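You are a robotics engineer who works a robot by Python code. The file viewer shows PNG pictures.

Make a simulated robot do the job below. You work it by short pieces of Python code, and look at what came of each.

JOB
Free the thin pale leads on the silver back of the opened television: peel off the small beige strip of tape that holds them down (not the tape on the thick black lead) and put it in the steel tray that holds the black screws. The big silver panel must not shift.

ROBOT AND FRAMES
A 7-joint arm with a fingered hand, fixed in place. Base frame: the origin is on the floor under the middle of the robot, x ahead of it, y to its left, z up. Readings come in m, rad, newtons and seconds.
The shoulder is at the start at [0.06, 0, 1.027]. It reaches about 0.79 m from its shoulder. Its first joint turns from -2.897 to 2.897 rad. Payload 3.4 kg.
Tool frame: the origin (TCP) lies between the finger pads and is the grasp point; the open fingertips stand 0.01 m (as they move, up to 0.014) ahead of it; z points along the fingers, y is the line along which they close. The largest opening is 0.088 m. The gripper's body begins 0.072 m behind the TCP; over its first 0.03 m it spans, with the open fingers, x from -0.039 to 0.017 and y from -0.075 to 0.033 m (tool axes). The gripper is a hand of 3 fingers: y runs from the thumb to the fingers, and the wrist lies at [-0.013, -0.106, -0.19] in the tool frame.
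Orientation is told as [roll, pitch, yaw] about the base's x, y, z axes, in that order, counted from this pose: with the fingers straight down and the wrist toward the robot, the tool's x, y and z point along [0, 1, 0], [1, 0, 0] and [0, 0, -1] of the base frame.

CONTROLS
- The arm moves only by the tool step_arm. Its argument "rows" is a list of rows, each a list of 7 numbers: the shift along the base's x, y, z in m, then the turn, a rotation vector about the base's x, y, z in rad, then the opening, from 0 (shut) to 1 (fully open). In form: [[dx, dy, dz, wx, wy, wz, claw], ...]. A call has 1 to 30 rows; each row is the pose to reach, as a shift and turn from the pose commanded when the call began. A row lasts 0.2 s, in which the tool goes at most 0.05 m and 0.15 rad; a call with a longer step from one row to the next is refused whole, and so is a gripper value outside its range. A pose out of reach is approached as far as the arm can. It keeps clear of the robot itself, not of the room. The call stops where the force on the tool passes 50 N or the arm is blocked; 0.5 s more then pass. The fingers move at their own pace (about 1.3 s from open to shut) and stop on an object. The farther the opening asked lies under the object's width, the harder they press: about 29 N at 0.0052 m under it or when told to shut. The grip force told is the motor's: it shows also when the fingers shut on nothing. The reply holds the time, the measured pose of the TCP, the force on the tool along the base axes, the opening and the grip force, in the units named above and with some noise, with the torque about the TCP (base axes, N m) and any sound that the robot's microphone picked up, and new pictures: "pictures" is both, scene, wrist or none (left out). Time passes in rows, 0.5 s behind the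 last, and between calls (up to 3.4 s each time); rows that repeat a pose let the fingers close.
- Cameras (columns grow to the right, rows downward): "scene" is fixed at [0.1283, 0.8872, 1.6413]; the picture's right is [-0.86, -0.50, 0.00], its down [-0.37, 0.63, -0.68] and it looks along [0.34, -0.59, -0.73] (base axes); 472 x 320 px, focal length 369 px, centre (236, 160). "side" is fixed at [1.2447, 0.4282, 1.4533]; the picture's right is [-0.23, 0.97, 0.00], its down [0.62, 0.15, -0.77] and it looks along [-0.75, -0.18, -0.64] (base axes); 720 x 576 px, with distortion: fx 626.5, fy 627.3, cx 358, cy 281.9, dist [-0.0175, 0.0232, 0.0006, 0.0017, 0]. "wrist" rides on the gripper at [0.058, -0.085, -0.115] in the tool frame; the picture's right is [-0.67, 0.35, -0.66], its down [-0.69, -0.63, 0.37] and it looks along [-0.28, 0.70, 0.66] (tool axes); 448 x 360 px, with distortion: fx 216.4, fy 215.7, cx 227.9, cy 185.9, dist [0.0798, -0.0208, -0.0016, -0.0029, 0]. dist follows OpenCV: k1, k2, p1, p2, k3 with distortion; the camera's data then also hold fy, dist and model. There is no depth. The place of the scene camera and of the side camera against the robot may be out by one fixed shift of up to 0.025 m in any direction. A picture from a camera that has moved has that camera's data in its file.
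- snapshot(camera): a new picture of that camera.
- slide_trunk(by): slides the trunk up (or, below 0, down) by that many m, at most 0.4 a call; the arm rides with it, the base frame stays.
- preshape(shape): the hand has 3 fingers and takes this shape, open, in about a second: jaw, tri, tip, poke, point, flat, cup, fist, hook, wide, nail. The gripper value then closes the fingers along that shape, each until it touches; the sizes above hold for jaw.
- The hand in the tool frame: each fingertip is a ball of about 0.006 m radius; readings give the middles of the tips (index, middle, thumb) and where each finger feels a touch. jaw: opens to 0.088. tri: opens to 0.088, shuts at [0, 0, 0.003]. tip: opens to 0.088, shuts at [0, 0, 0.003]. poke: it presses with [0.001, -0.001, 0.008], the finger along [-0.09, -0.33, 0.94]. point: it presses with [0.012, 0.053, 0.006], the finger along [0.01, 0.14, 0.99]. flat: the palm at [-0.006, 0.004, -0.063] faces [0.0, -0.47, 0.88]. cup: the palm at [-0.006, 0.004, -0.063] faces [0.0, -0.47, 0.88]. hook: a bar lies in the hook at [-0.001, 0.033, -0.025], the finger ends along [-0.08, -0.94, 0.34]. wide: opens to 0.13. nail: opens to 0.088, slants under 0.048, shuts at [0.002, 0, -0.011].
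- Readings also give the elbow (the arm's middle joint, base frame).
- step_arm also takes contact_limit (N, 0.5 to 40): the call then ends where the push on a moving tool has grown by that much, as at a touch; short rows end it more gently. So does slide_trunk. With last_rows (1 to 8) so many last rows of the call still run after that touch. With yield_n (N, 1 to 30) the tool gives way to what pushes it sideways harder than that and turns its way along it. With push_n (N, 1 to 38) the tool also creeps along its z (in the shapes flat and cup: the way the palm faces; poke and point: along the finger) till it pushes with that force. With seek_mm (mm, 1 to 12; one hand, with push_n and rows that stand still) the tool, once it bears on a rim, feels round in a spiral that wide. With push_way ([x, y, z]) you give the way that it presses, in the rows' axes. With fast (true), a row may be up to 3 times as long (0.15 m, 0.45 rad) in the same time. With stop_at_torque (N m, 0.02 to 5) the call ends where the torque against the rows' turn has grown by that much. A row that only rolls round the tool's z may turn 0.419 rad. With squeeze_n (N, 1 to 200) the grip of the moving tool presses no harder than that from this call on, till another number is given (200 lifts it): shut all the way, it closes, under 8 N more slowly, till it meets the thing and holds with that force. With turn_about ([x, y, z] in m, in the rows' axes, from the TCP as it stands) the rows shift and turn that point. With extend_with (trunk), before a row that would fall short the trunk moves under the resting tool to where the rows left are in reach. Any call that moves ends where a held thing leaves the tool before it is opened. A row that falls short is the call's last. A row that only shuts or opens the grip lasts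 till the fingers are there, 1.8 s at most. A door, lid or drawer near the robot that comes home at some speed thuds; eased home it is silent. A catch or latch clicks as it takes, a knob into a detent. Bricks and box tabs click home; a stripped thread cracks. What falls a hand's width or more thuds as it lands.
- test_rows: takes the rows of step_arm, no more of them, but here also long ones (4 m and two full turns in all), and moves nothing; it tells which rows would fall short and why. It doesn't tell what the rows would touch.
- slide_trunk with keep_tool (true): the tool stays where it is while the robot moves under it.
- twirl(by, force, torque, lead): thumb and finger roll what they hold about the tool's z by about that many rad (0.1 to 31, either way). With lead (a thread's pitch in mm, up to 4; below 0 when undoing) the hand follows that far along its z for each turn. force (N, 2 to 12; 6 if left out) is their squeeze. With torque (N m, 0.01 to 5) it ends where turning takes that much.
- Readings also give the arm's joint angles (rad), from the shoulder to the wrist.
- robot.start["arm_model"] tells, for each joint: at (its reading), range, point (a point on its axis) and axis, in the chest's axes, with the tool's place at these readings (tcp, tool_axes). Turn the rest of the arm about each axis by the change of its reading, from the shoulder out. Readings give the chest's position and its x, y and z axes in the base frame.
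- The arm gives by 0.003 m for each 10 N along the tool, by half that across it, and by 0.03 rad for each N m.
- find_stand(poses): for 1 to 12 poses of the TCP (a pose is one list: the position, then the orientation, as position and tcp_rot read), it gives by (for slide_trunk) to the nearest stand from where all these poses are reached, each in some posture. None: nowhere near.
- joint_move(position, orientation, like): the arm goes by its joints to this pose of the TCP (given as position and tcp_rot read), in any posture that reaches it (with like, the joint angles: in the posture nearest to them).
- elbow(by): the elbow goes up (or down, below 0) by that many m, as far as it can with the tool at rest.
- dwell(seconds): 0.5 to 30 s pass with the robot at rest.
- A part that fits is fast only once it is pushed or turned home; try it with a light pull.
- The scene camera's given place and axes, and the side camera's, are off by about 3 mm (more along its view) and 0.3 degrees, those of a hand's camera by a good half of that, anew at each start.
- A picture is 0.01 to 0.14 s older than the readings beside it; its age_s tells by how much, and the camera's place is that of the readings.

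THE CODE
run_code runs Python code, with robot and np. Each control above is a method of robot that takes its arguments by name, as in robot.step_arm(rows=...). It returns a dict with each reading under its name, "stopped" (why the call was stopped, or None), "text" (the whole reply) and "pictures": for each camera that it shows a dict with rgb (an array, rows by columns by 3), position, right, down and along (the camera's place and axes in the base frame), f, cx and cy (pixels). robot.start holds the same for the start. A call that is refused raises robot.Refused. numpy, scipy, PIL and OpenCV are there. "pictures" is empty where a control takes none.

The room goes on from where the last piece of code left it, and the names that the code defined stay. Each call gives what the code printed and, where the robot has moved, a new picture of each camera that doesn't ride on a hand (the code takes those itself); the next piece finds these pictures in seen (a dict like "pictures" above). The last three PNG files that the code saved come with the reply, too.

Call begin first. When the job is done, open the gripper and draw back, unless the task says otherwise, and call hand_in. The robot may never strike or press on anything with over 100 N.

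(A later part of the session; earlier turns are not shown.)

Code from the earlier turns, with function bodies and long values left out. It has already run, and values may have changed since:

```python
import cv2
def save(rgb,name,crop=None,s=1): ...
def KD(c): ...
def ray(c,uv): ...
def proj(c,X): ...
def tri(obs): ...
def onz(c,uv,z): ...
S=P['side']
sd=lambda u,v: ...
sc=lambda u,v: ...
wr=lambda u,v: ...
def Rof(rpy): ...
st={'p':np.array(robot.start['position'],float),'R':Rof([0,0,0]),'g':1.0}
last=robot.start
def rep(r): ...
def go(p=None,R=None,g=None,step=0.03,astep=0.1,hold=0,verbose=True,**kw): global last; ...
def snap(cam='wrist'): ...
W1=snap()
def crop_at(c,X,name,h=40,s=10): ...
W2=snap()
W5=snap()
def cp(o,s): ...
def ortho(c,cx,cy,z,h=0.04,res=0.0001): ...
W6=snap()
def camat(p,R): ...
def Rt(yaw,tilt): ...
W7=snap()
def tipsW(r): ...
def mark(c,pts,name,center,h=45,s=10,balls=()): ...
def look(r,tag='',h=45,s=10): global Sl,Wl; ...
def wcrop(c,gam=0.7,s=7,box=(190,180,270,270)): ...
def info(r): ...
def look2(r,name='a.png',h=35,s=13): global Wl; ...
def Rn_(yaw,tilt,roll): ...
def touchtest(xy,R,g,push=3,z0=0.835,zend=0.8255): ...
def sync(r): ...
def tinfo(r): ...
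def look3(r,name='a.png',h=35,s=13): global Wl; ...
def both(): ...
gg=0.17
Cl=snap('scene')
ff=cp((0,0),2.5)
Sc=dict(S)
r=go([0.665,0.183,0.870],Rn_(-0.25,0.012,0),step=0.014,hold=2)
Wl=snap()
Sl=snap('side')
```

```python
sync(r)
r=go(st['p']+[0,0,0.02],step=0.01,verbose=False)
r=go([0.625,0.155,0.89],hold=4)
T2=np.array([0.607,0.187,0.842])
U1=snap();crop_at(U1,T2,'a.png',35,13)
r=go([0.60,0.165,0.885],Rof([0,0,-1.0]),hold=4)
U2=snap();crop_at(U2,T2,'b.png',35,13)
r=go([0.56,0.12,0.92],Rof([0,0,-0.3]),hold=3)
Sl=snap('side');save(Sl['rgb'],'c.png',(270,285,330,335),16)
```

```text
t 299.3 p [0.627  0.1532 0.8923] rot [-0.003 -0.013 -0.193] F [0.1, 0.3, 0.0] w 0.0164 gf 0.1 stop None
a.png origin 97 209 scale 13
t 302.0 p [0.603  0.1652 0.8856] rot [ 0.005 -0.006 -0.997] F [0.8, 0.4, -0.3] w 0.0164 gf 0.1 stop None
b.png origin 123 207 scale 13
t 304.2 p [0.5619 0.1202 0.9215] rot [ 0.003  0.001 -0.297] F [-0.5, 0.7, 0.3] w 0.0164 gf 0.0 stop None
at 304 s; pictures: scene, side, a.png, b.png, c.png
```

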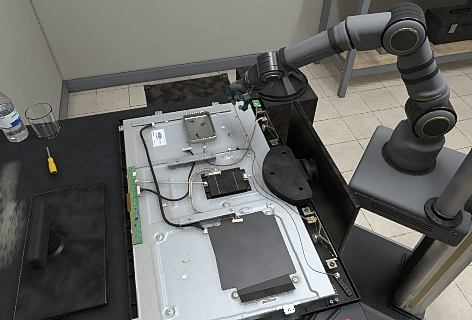

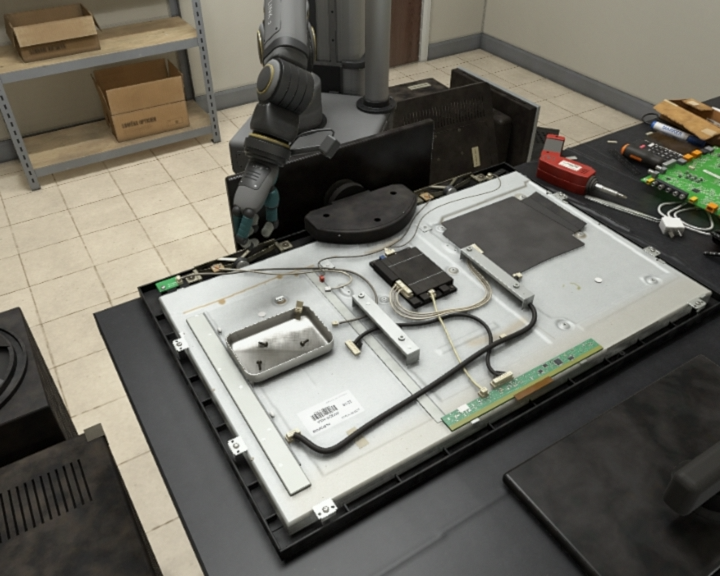

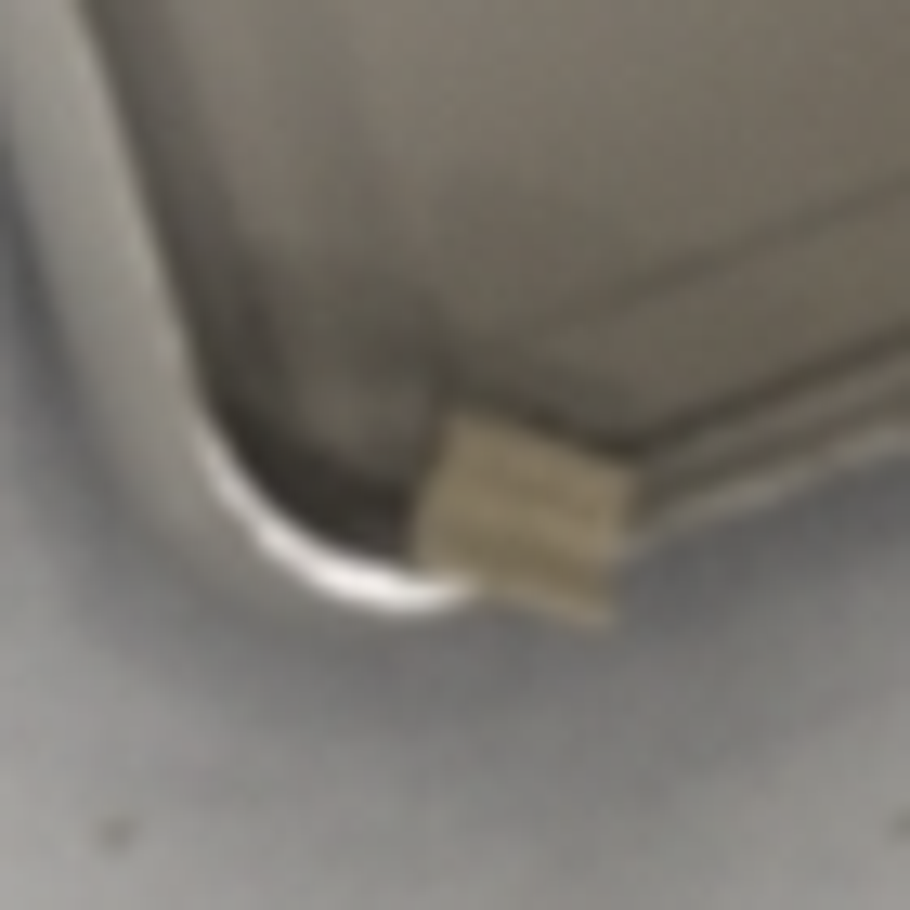

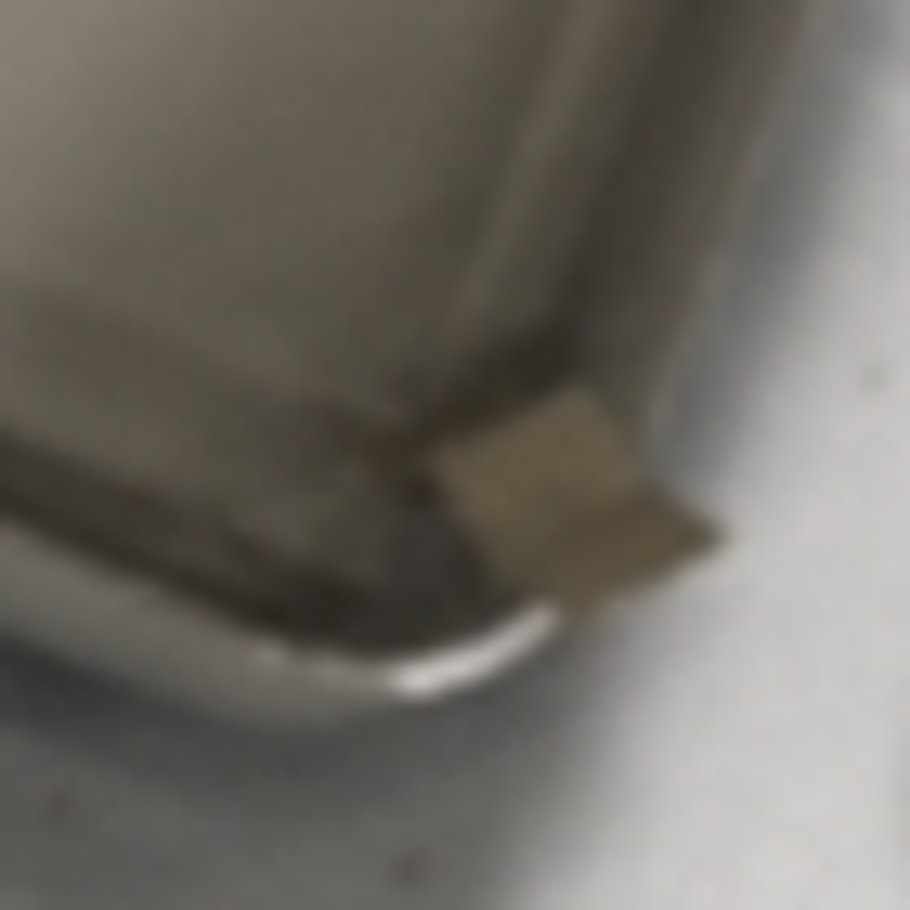

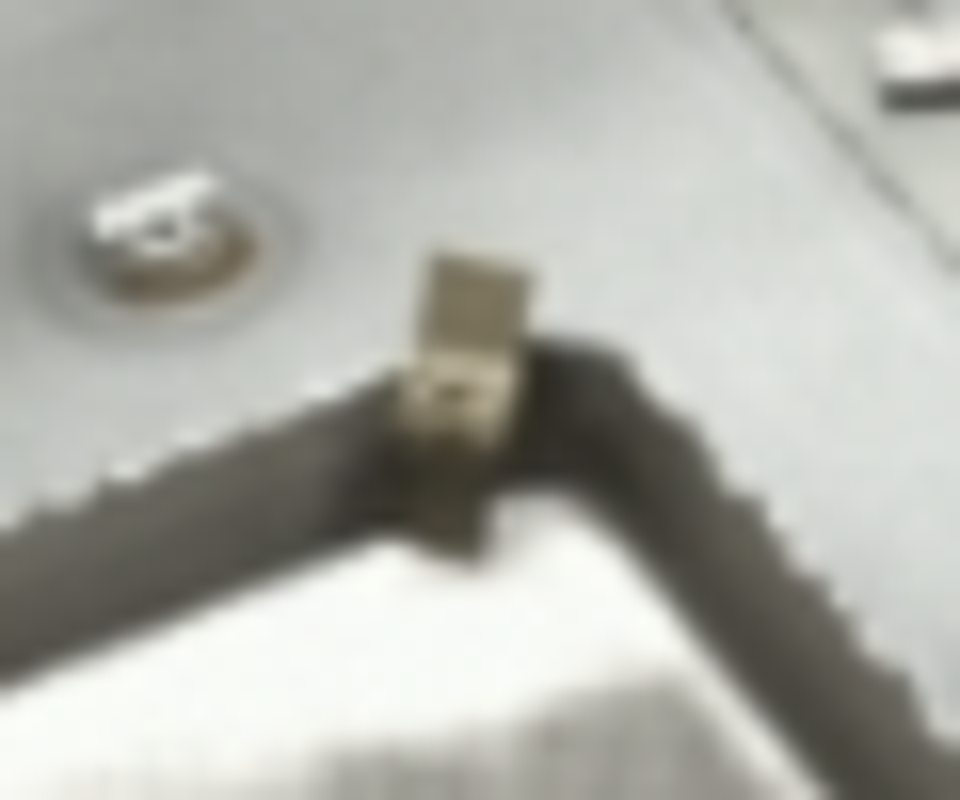

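```python
Sc=dict(Sl);Sc['position']=S['position']-np.array([0.0095,0.0043,0.0032])
fs=cp((270,285),16);u1=cp((97,209),13);u2=cp((123,207),13)
print('topR',*tri([(Sc,fs(428,252)),(U1,u1(612,632)),(U2,u2(733,540))]),*tri([(U1,u1(612,632)),(U2,u2(733,540))]))
print('topL',*tri([(Sc,fs(535,270)),(U1,u1(420,570)),(U2,u2(565,627))]))
print('hump',*tri([(Sc,fs(500,445)),(U1,u1(452,410)),(U2,u2(430,455))]))
print('foot',onz(Sc,fs(480,565),0.831),onz(Sc,fs(400,540),0.831))
# rim height: edge points seen in the side view must fall on the rim in the wrist views
for z in (0.844,0.847,0.850,0.853):
    Q=[onz(Sc,fs(*uv),z) for uv in[(100,480),(300,410),(570,340),(625,360),(750,500),(900,680)]]
    print(z,[tuple(((proj(U2,q)[0]-[123,207]+.5)*13).astype(int)) for q in Q])
save(np.hstack([ortho(U1,0.62,0.185,0.848),ortho(U2,0.62,0.185,0.848)]),'a.png')
save(np.hstack([ortho(Sc,0.62,0.185,0.848)]),'b.png')
```

```text
topR [0.5974 0.181  0.8573] [0.0002 0.0004 0.0006] [0.5977 0.1802 0.8554] [0.0003 0.0003]
topL [0.5967 0.1908 0.8564] [0.0004 0.0007 0.001 ]
hump [0.6081 0.1902 0.8455] [0.0002 0.0004 0.0004]
foot [0.6086 0.1877 0.831 ] [0.6071 0.1796 0.831 ]
0.844 [(np.int64(837), np.int64(129)), (np.int64(723), np.int64(386)), (np.int64(497), np.int64(763)), (np.int64(395), np.int64(783)), (np.int64(-4), np.int64(633)), (np.int64(-575), np.int64(404))]
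0.847 [(np.int64(829), np.int64(79)), (np.int64(713), np.int64(333)), (np.int64(485), np.int64(708)), (np.int64(381), np.int64(727)), (np.int64(-23), np.int64(571)), (np.int64(-604), np.int64(333))]
0.85 [(np.int64(821), np.int64(27)), (np.int64(704), np.int64(280)), (np.int64(472), np.int64(651)), (np.int64(366), np.int64(669)), (np.int64(-44), np.int64(507)), (np.int64(-634), np.int64(260))]
0.853 [(np.int64(812), np.int64(-26)), (np.int64(694), np.int64(225)), (np.int64(459), np.int64(593)), (np.int64(352), np.int64(609)), (np.int64(-65), np.int64(441)), (np.int64(-666), np.int64(184))]
at 304 s; pictures: a.png, b.png
```

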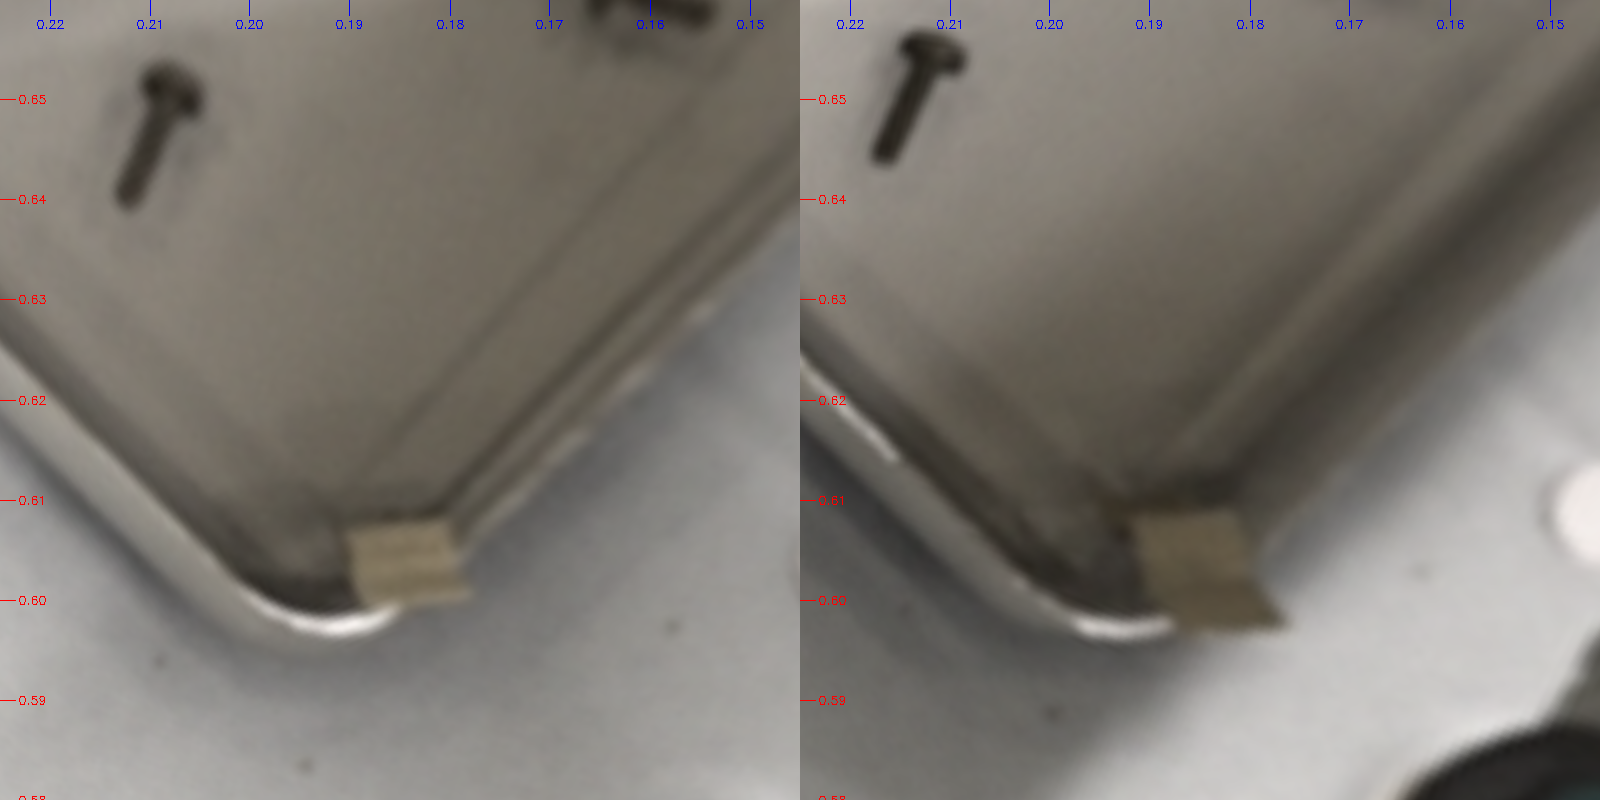

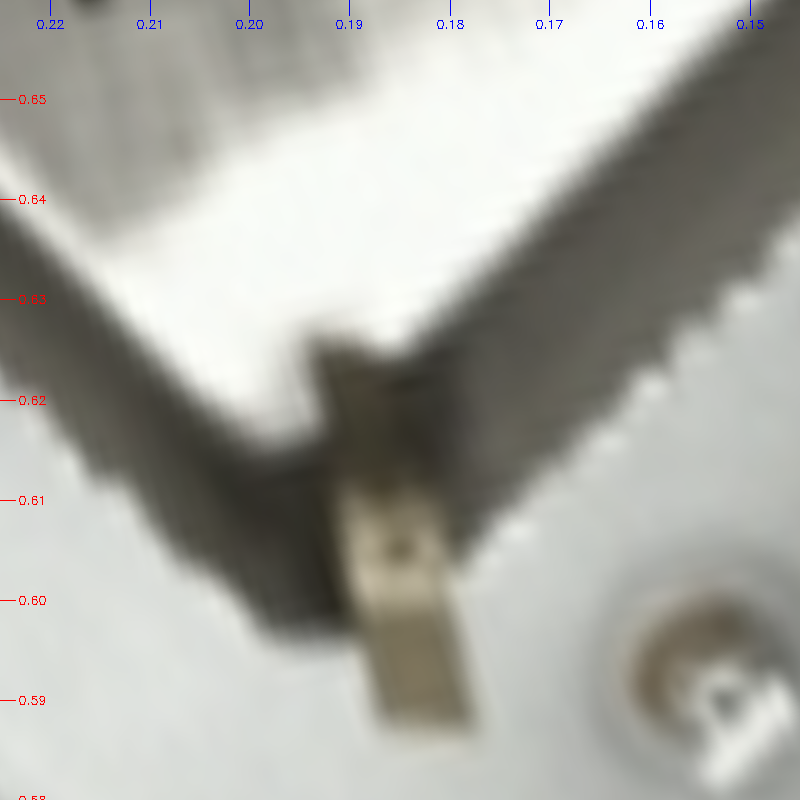

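```python
sync(last)
r=go([0.604,0.185,0.885],Rof([0,0,0]),g=0.345,hold=3)
r=go([0.604,0.185,0.848],step=0.004,hold=3,contact_limit=2);tinfo(r)
Wl=snap();tp=tipsW(r)
mark(Wl,[np.array([0.5974,0.181,0.8565]),np.array([0.5967,0.1908,0.8564])],'a.png',tp[2],42,11,balls=tp[[0,2]])
Cl=snap('scene');save(Cl['rgb'],'b.png',(185,95,255,150),14)
```

```text
t 305.4 p [0.6041 0.1837 0.8838] rot [-0.001 -0.001  0.001] F [0.4, -0.3, -0.2] w 0.0303 gf 0.0 stop None
t 308.2 p [0.604  0.1843 0.8476] rot [-0.001 -0.001  0.001] F [0.1, -1.0, 0.7] w 0.0303 gf 0.1 stop None
p [0.604  0.1843 0.8476] w 0.0303 gf 0.1 F [0.13, 0.06, -0.08] thumb [0.582  0.1855 0.8583] 
a.png origin 171 208 scale 11
at 308 s; pictures: scene, side, a.png, b.png
```

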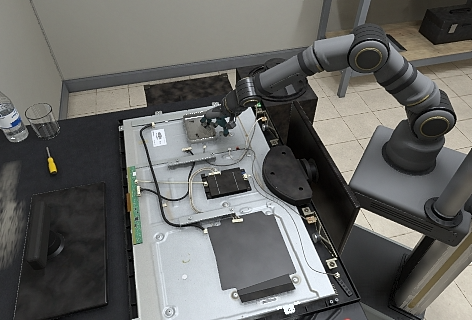

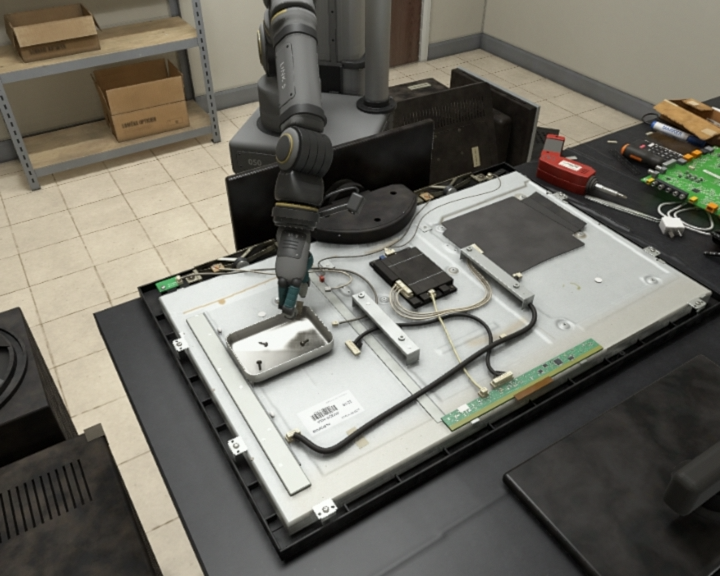

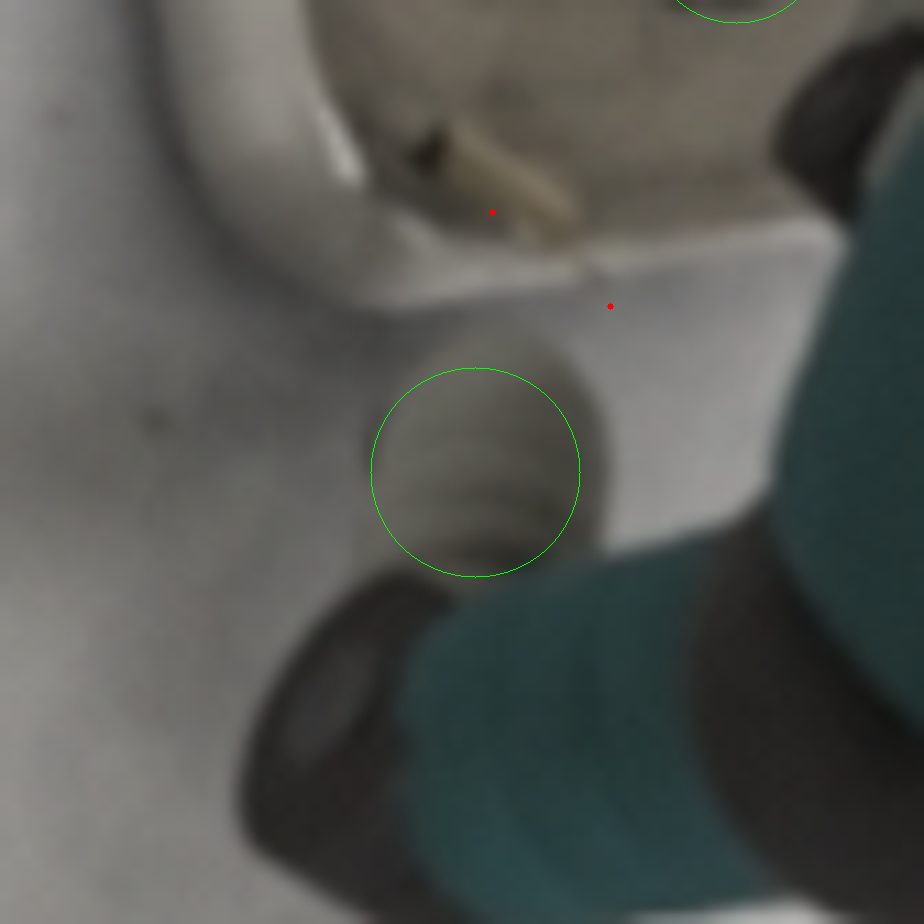

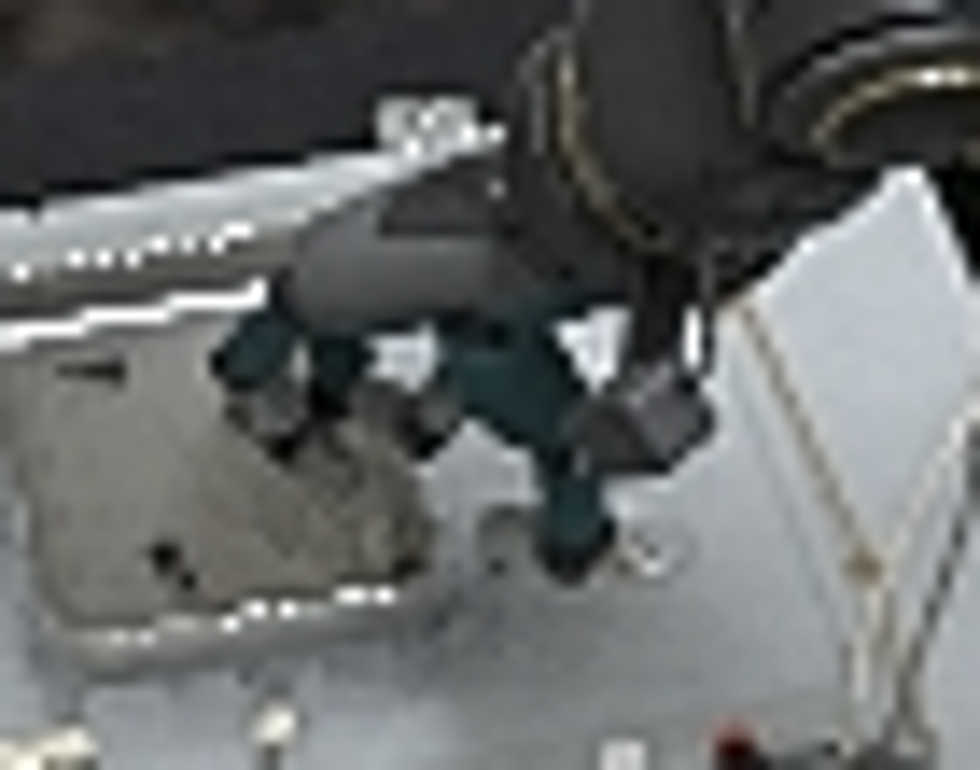

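```python
xs=np.arange(1,20)*0.0015
zs=np.interp(xs,[0,0.007,0.013,0.019,0.03],[0,0.0003,0.0025,0.0035,0.0035])
r=robot.step_arm(rows=[[float(x),0,float(z),0,0,0,0.345] for x,z in zip(xs,zs)],contact_limit=2);tinfo(r)
sync(r)
Wl=snap();save(Wl['rgb'],'a.png',(160,170,280,300),7)
r=go(st['p']+[0,0,0.025],step=0.008,verbose=False)
r=go([0.63,0.16,0.89],hold=4)
U1=snap();crop_at(U1,np.array([0.635,0.185,0.835]),'b.png',60,8)
r=go([0.56,0.13,0.92],hold=3)
Sl=snap('side');save(Sl['rgb'],'c.png',(215,290,345,390),7)
```

```text
p [0.6319 0.1839 0.851 ] w 0.0303 gf 0.1 F None thumb [0.6099 0.1851 0.8617] 
t 314.8 p [0.6291 0.1606 0.8879] rot [ 0.    -0.001  0.001] F [-0.4, -0.1, 0.8] w 0.0303 gf 0.2 stop None
b.png origin 99 157 scale 8
t 316.1 p [0.5606 0.129  0.9187] rot [ 0.    -0.003  0.001] F [0.0, -0.9, 0.4] w 0.0303 gf 0.0 stop None
at 316 s; pictures: scene, side, a.png, b.png, c.png
```

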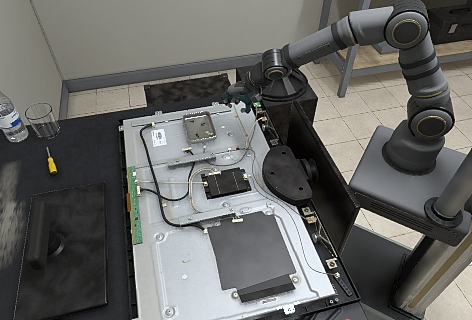

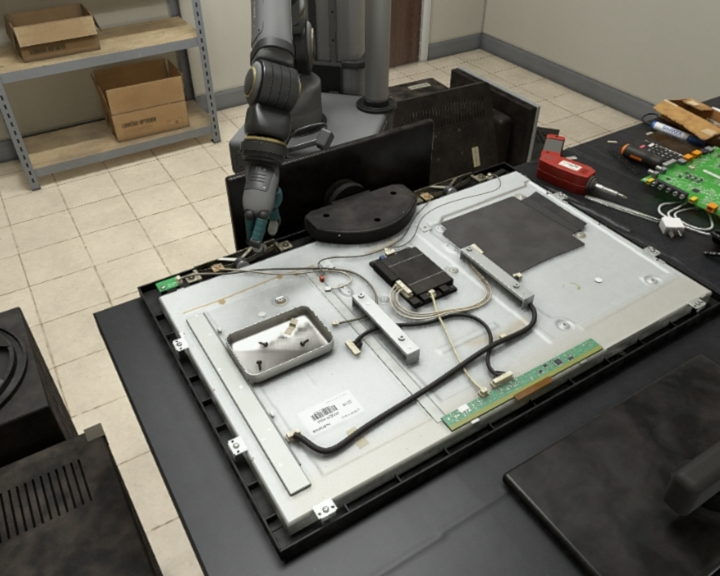

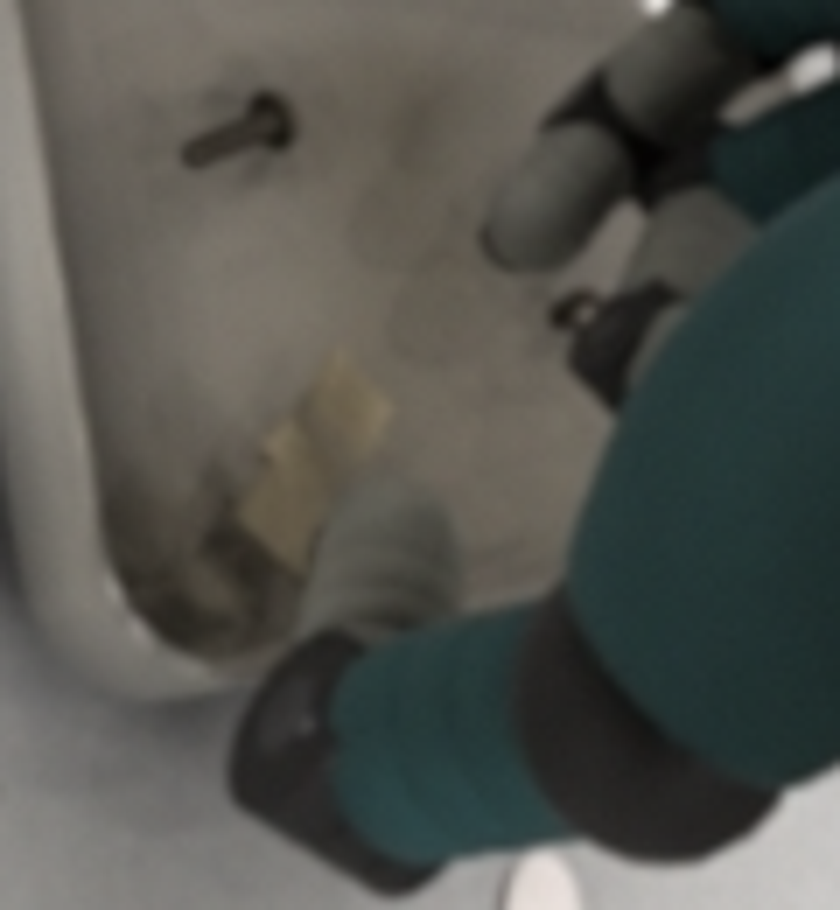

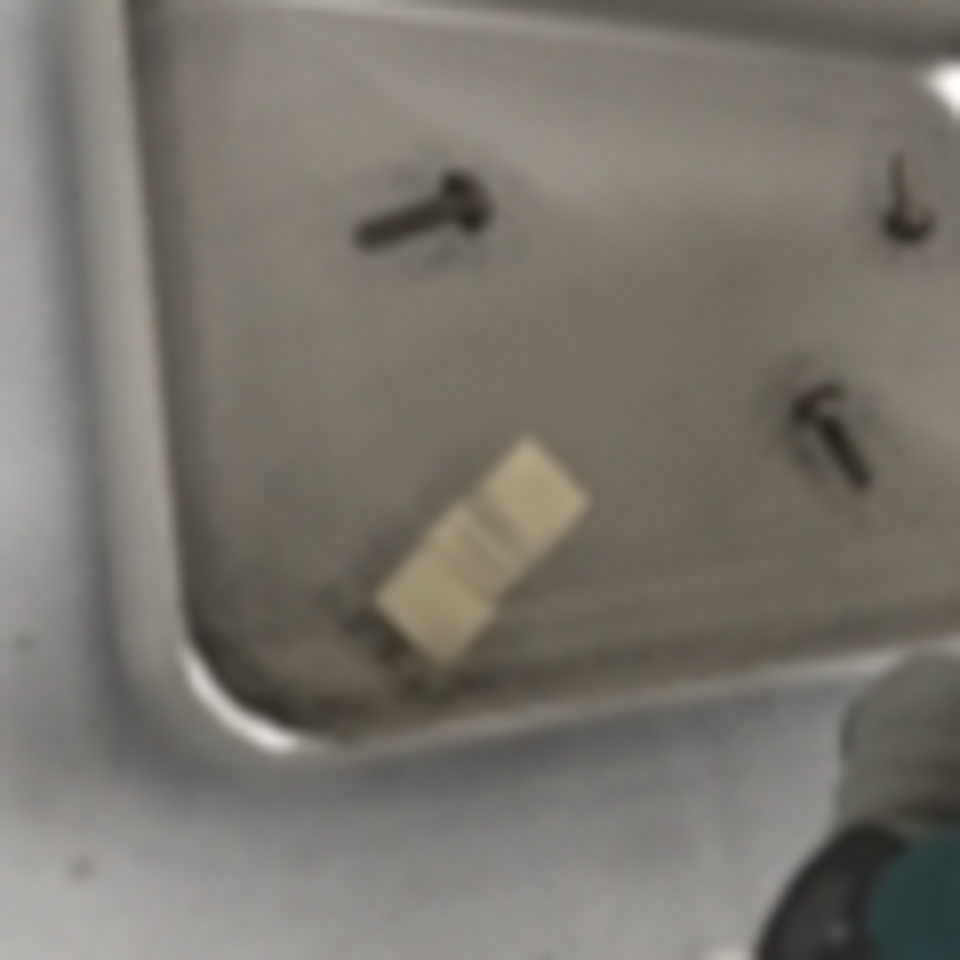

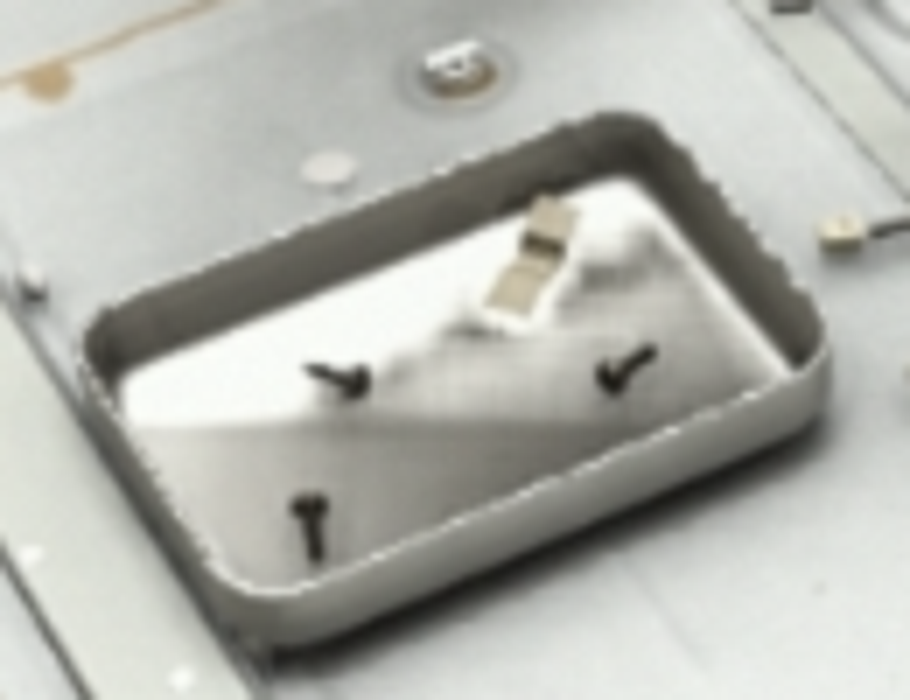

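```python
PL=np.array([0.517,0.196,0.836])
r=go([0.525,0.165,0.875],Rof([0,0,0.0]),hold=4)
Q1=snap()
r=go([0.52,0.175,0.872],Rof([0,0,-1.0]),hold=4)
Q2=snap()
r=go([0.535,0.165,0.868],Rt(-0.6,0.7),hold=4)
Q3=snap()
r=go([0.525,0.17,0.90],verbose=False)
def cr(c,X,h=22,s=12):
    u,v=proj(c,X)[0].astype(int);print(u-h,v-h)
    return cv2.resize(c['rgb'][v-h:v+h,u-h:u+h],None,fx=s,fy=s,interpolation=cv2.INTER_CUBIC)
save(np.vstack([np.hstack([cr(c,PL) for c in(Q1,Q2,Q3)]),np.hstack([cr(c,np.array([0.522,0.192,0.834])) for c in(W2,W5,W7)])]),'a.png')
save(np.hstack([ortho(W2,0.515,0.195,0.8345,0.03),ortho(Q1,0.515,0.195,0.840,0.03),ortho(Q2,0.515,0.195,0.840,0.03)]),'b.png')
```

```text
t 317.6 p [0.5244 0.164  0.8735] rot [-0.001 -0.001  0.001] F [-0.4, -0.4, 0.8] w 0.0303 gf 0.1 stop None
t 320.5 p [0.5209 0.1746 0.8723] rot [ 0.003  0.    -1.001] F [0.1, 0.3, 0.0] w 0.0303 gf 0.0 stop None
t 323.2 p [0.5344 0.1667 0.8673] rot [-0.698  0.003 -0.606] F [0.6, -0.5, -1.2] w 0.0303 gf 0.0 stop None
129 197
146 230
120 219
149 184
145 198
152 163
at 324 s; pictures: scene, side, a.png, b.png
```

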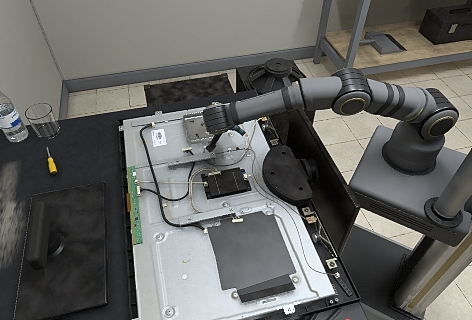

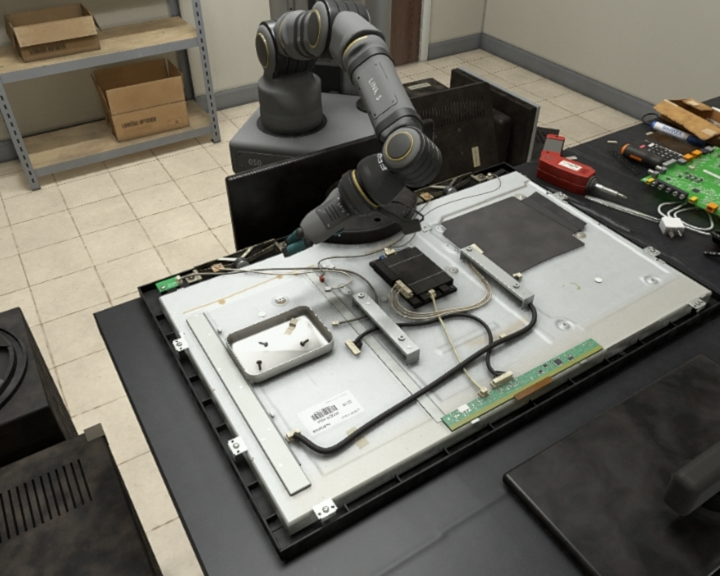

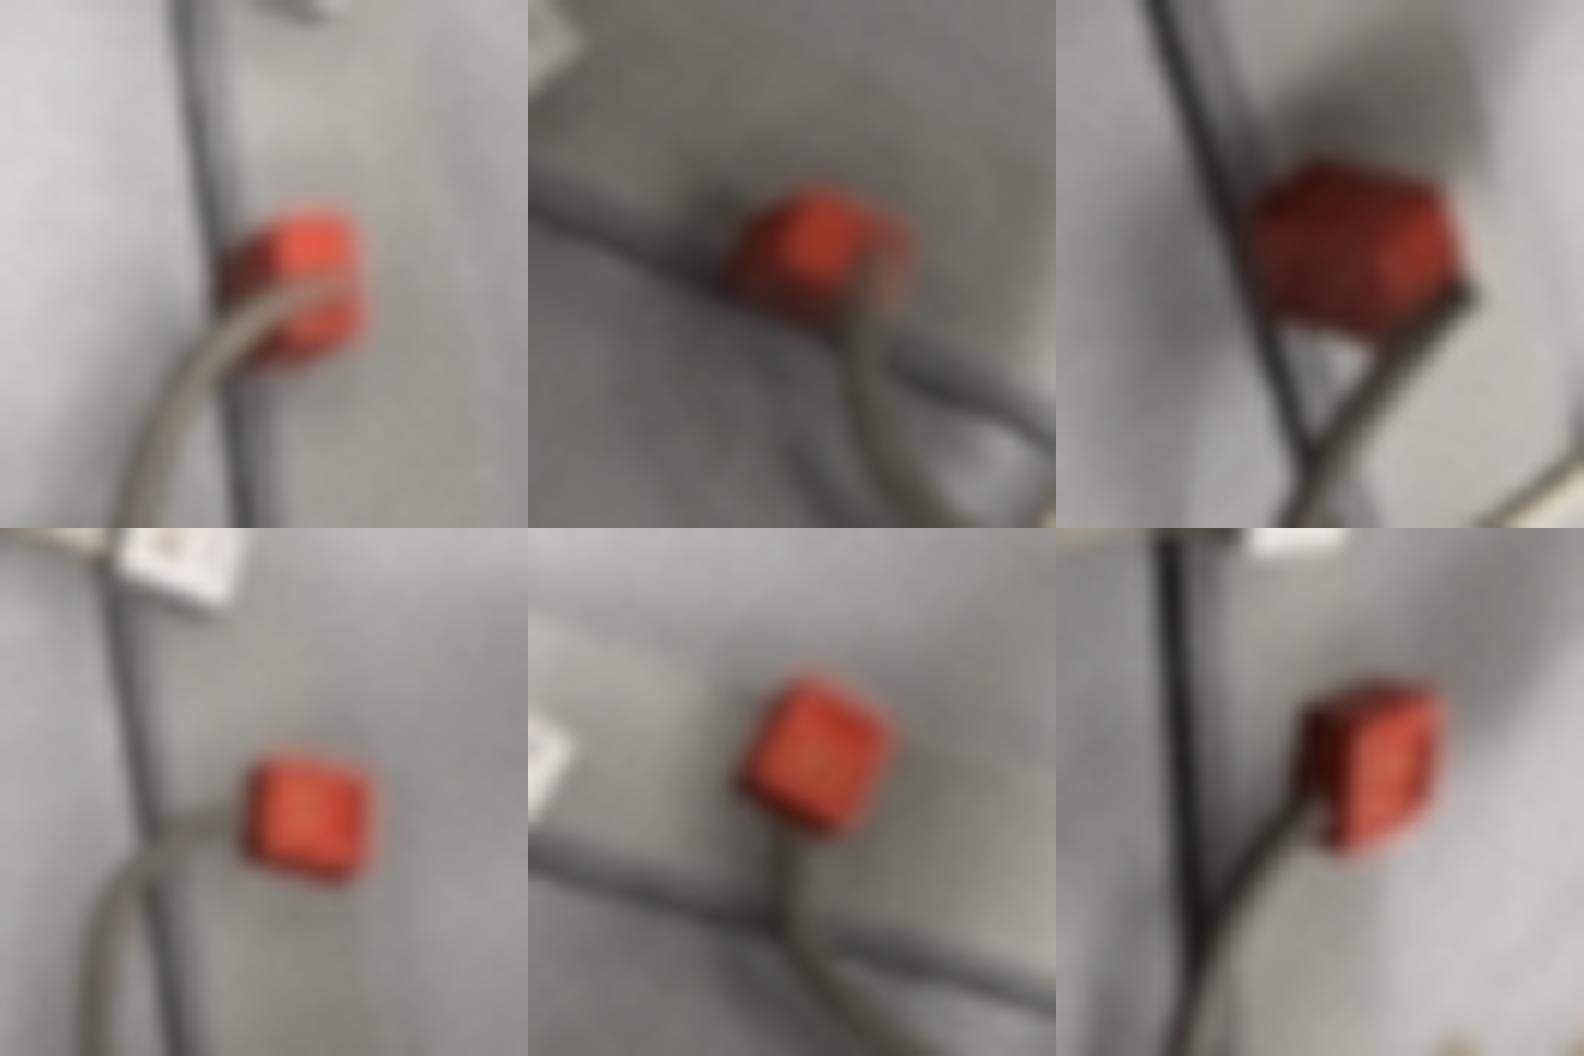

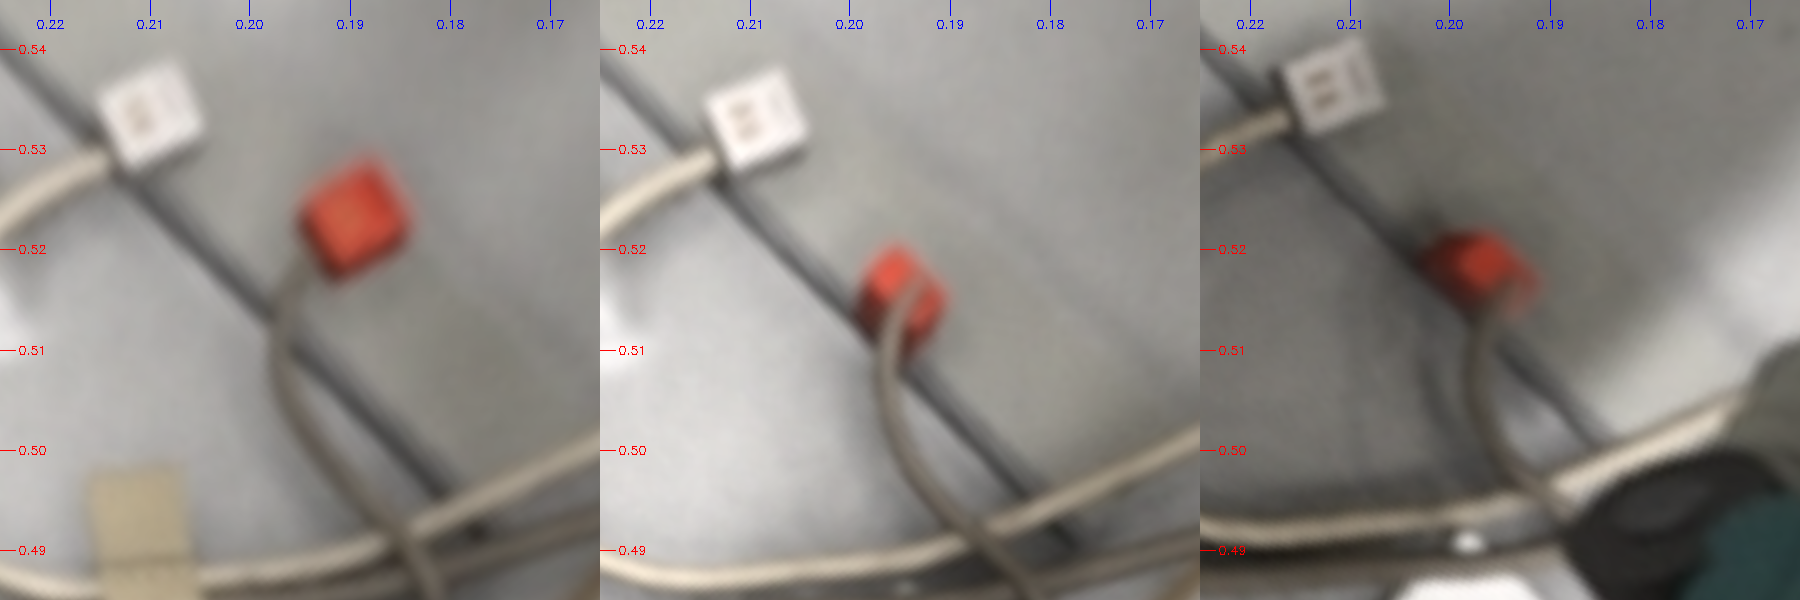

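```python
sync(last)
R=Rof([0,0,-0.9])
r=go([0.5104,0.2013,0.88],R,hold=1)
r=go([0.5104,0.2013,0.846],step=0.008,hold=1,contact_limit=2.5)
r=go([0.5104,0.2013,0.835],step=0.002,hold=3,contact_limit=2);tinfo(r)
Wl=snap();tp=tipsW(r);print(tp)
mark(Wl,[np.array([0.5163,0.1955,0.840])],'a.png',tp[0],35,13,balls=tp[[0,2]])
Sl=snap('side');save(Sl['rgb'],'b.png',(295,250,355,300),16)
```

```text
t 326.3 p [0.5121 0.202  0.8831] rot [-0.001 -0.006 -0.9  ] F [-0.7, 0.0, -1.3] w 0.0303 gf 0.1 stop None
t 328.2 p [0.5104 0.203  0.8485] rot [-0.005 -0.008 -0.899] F [0.1, 0.3, -0.3] w 0.0303 gf 0.0 stop None
t 330.1 p [0.5118 0.2027 0.838 ] rot [-0.003 -0.008 -0.899] F [-0.7, 0.0, -0.9] w 0.0303 gf 0.0 stop None
p [0.5118 0.2027 0.838 ] w 0.0303 gf 0.0 F [0.37, -0.24, -0.54] thumb [0.499  0.2208 0.8485] 
[[0.5259 0.1871 0.8486]
 [0.5046 0.2009 0.8774]
 [0.499  0.2208 0.8485]]
a.png origin 202 164 scale 13
at 330 s; pictures: scene, side, a.png, b.png
```

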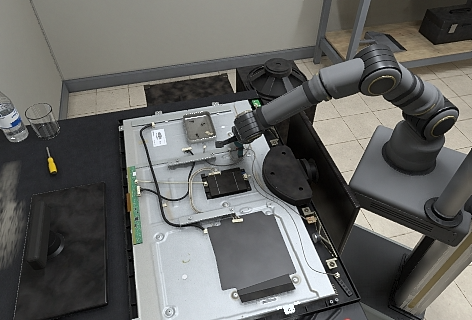

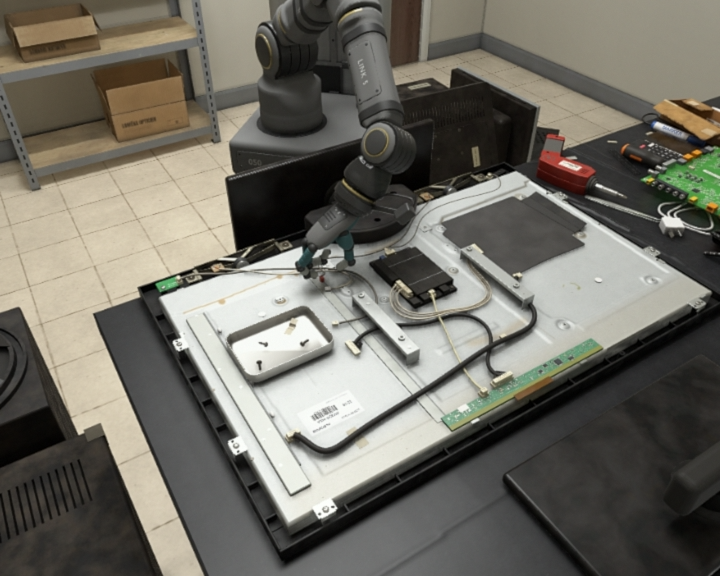

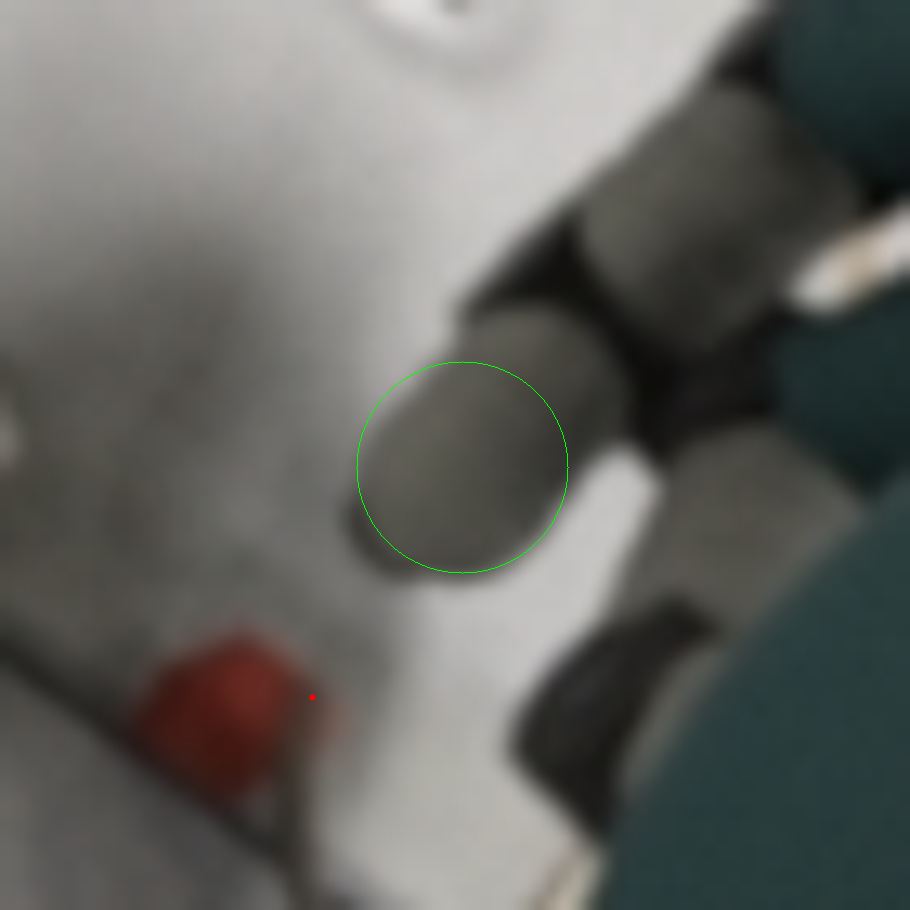

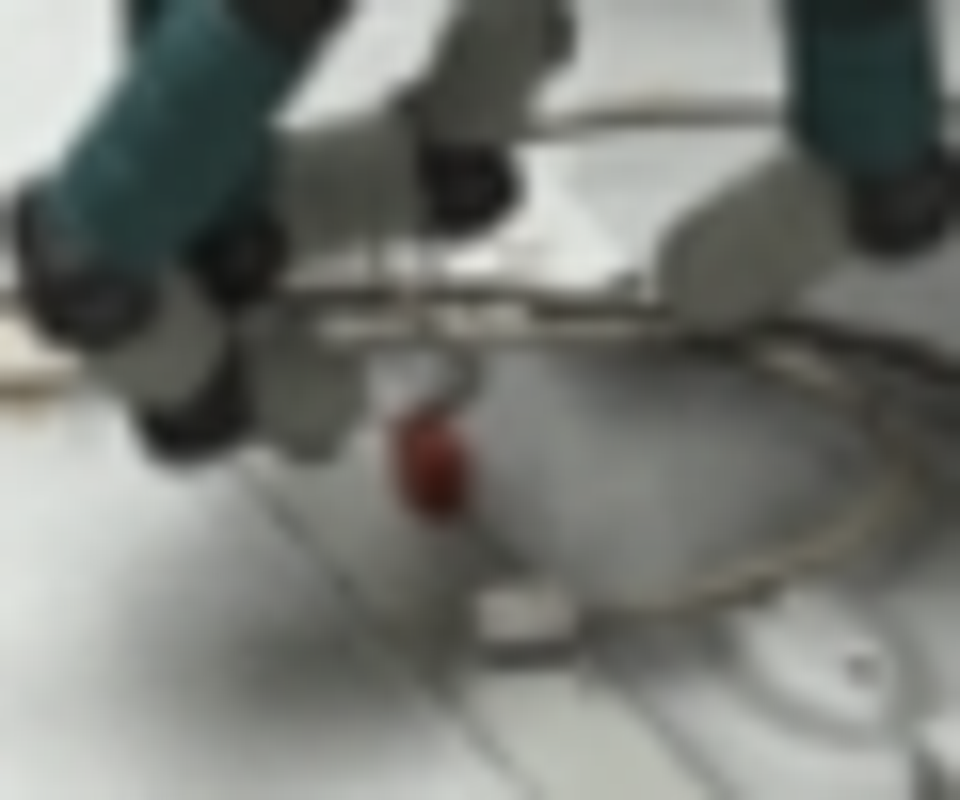

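```python
d=np.array([-0.62,0.78,0]);tx=np.array([0.78,0.62,0])
r=go(st['p']+[0,0,-0.0038]-0.001*tx+0.003*d,step=0.002,hold=2,contact_limit=2);tinfo(r)
ims=[];ims2=[]
def both():
    ims.append(wcrop(snap(),s=6,box=(195,180,265,250)));ims2.append(cv2.resize(snap('side')['rgb'][262:297,307:342],None,fx=12,fy=12,interpolation=cv2.INTER_CUBIC))
both()
for i in range(3):
    r=go(st['p']+0.003*d,step=0.001,hold=2,contact_limit=2,verbose=False);tinfo(r);both()
    if r['stopped']:break
save(np.vstack([np.hstack(ims),np.hstack(ims2)]),'a.png')
```

```text
t 331.3 p [0.5095 0.2034 0.8336] rot [-0.003 -0.008 -0.899] F [0.3, -0.2, 0.3] w 0.0303 gf 0.0 stop None
p [0.5095 0.2034 0.8336] w 0.0303 gf 0.0 F [0.28, 0.25, 0.2] thumb [0.4967 0.2215 0.8441] 
p [0.507  0.2058 0.8329] w 0.0303 gf 0.0 F [-0.05, -0.09, -0.1] thumb [0.4942 0.2239 0.8434] 
p [0.5058 0.2081 0.8334] w 0.0303 gf 0.1 F [-0.06, -0.11, 0.23] thumb [0.493  0.2262 0.8439] 
p [0.5044 0.2114 0.834 ] w 0.0302 gf 0.0 F [0.17, 0.02, -0.05] thumb [0.4916 0.2295 0.8445]
at 335 s; pictures: scene, side, a.png
```

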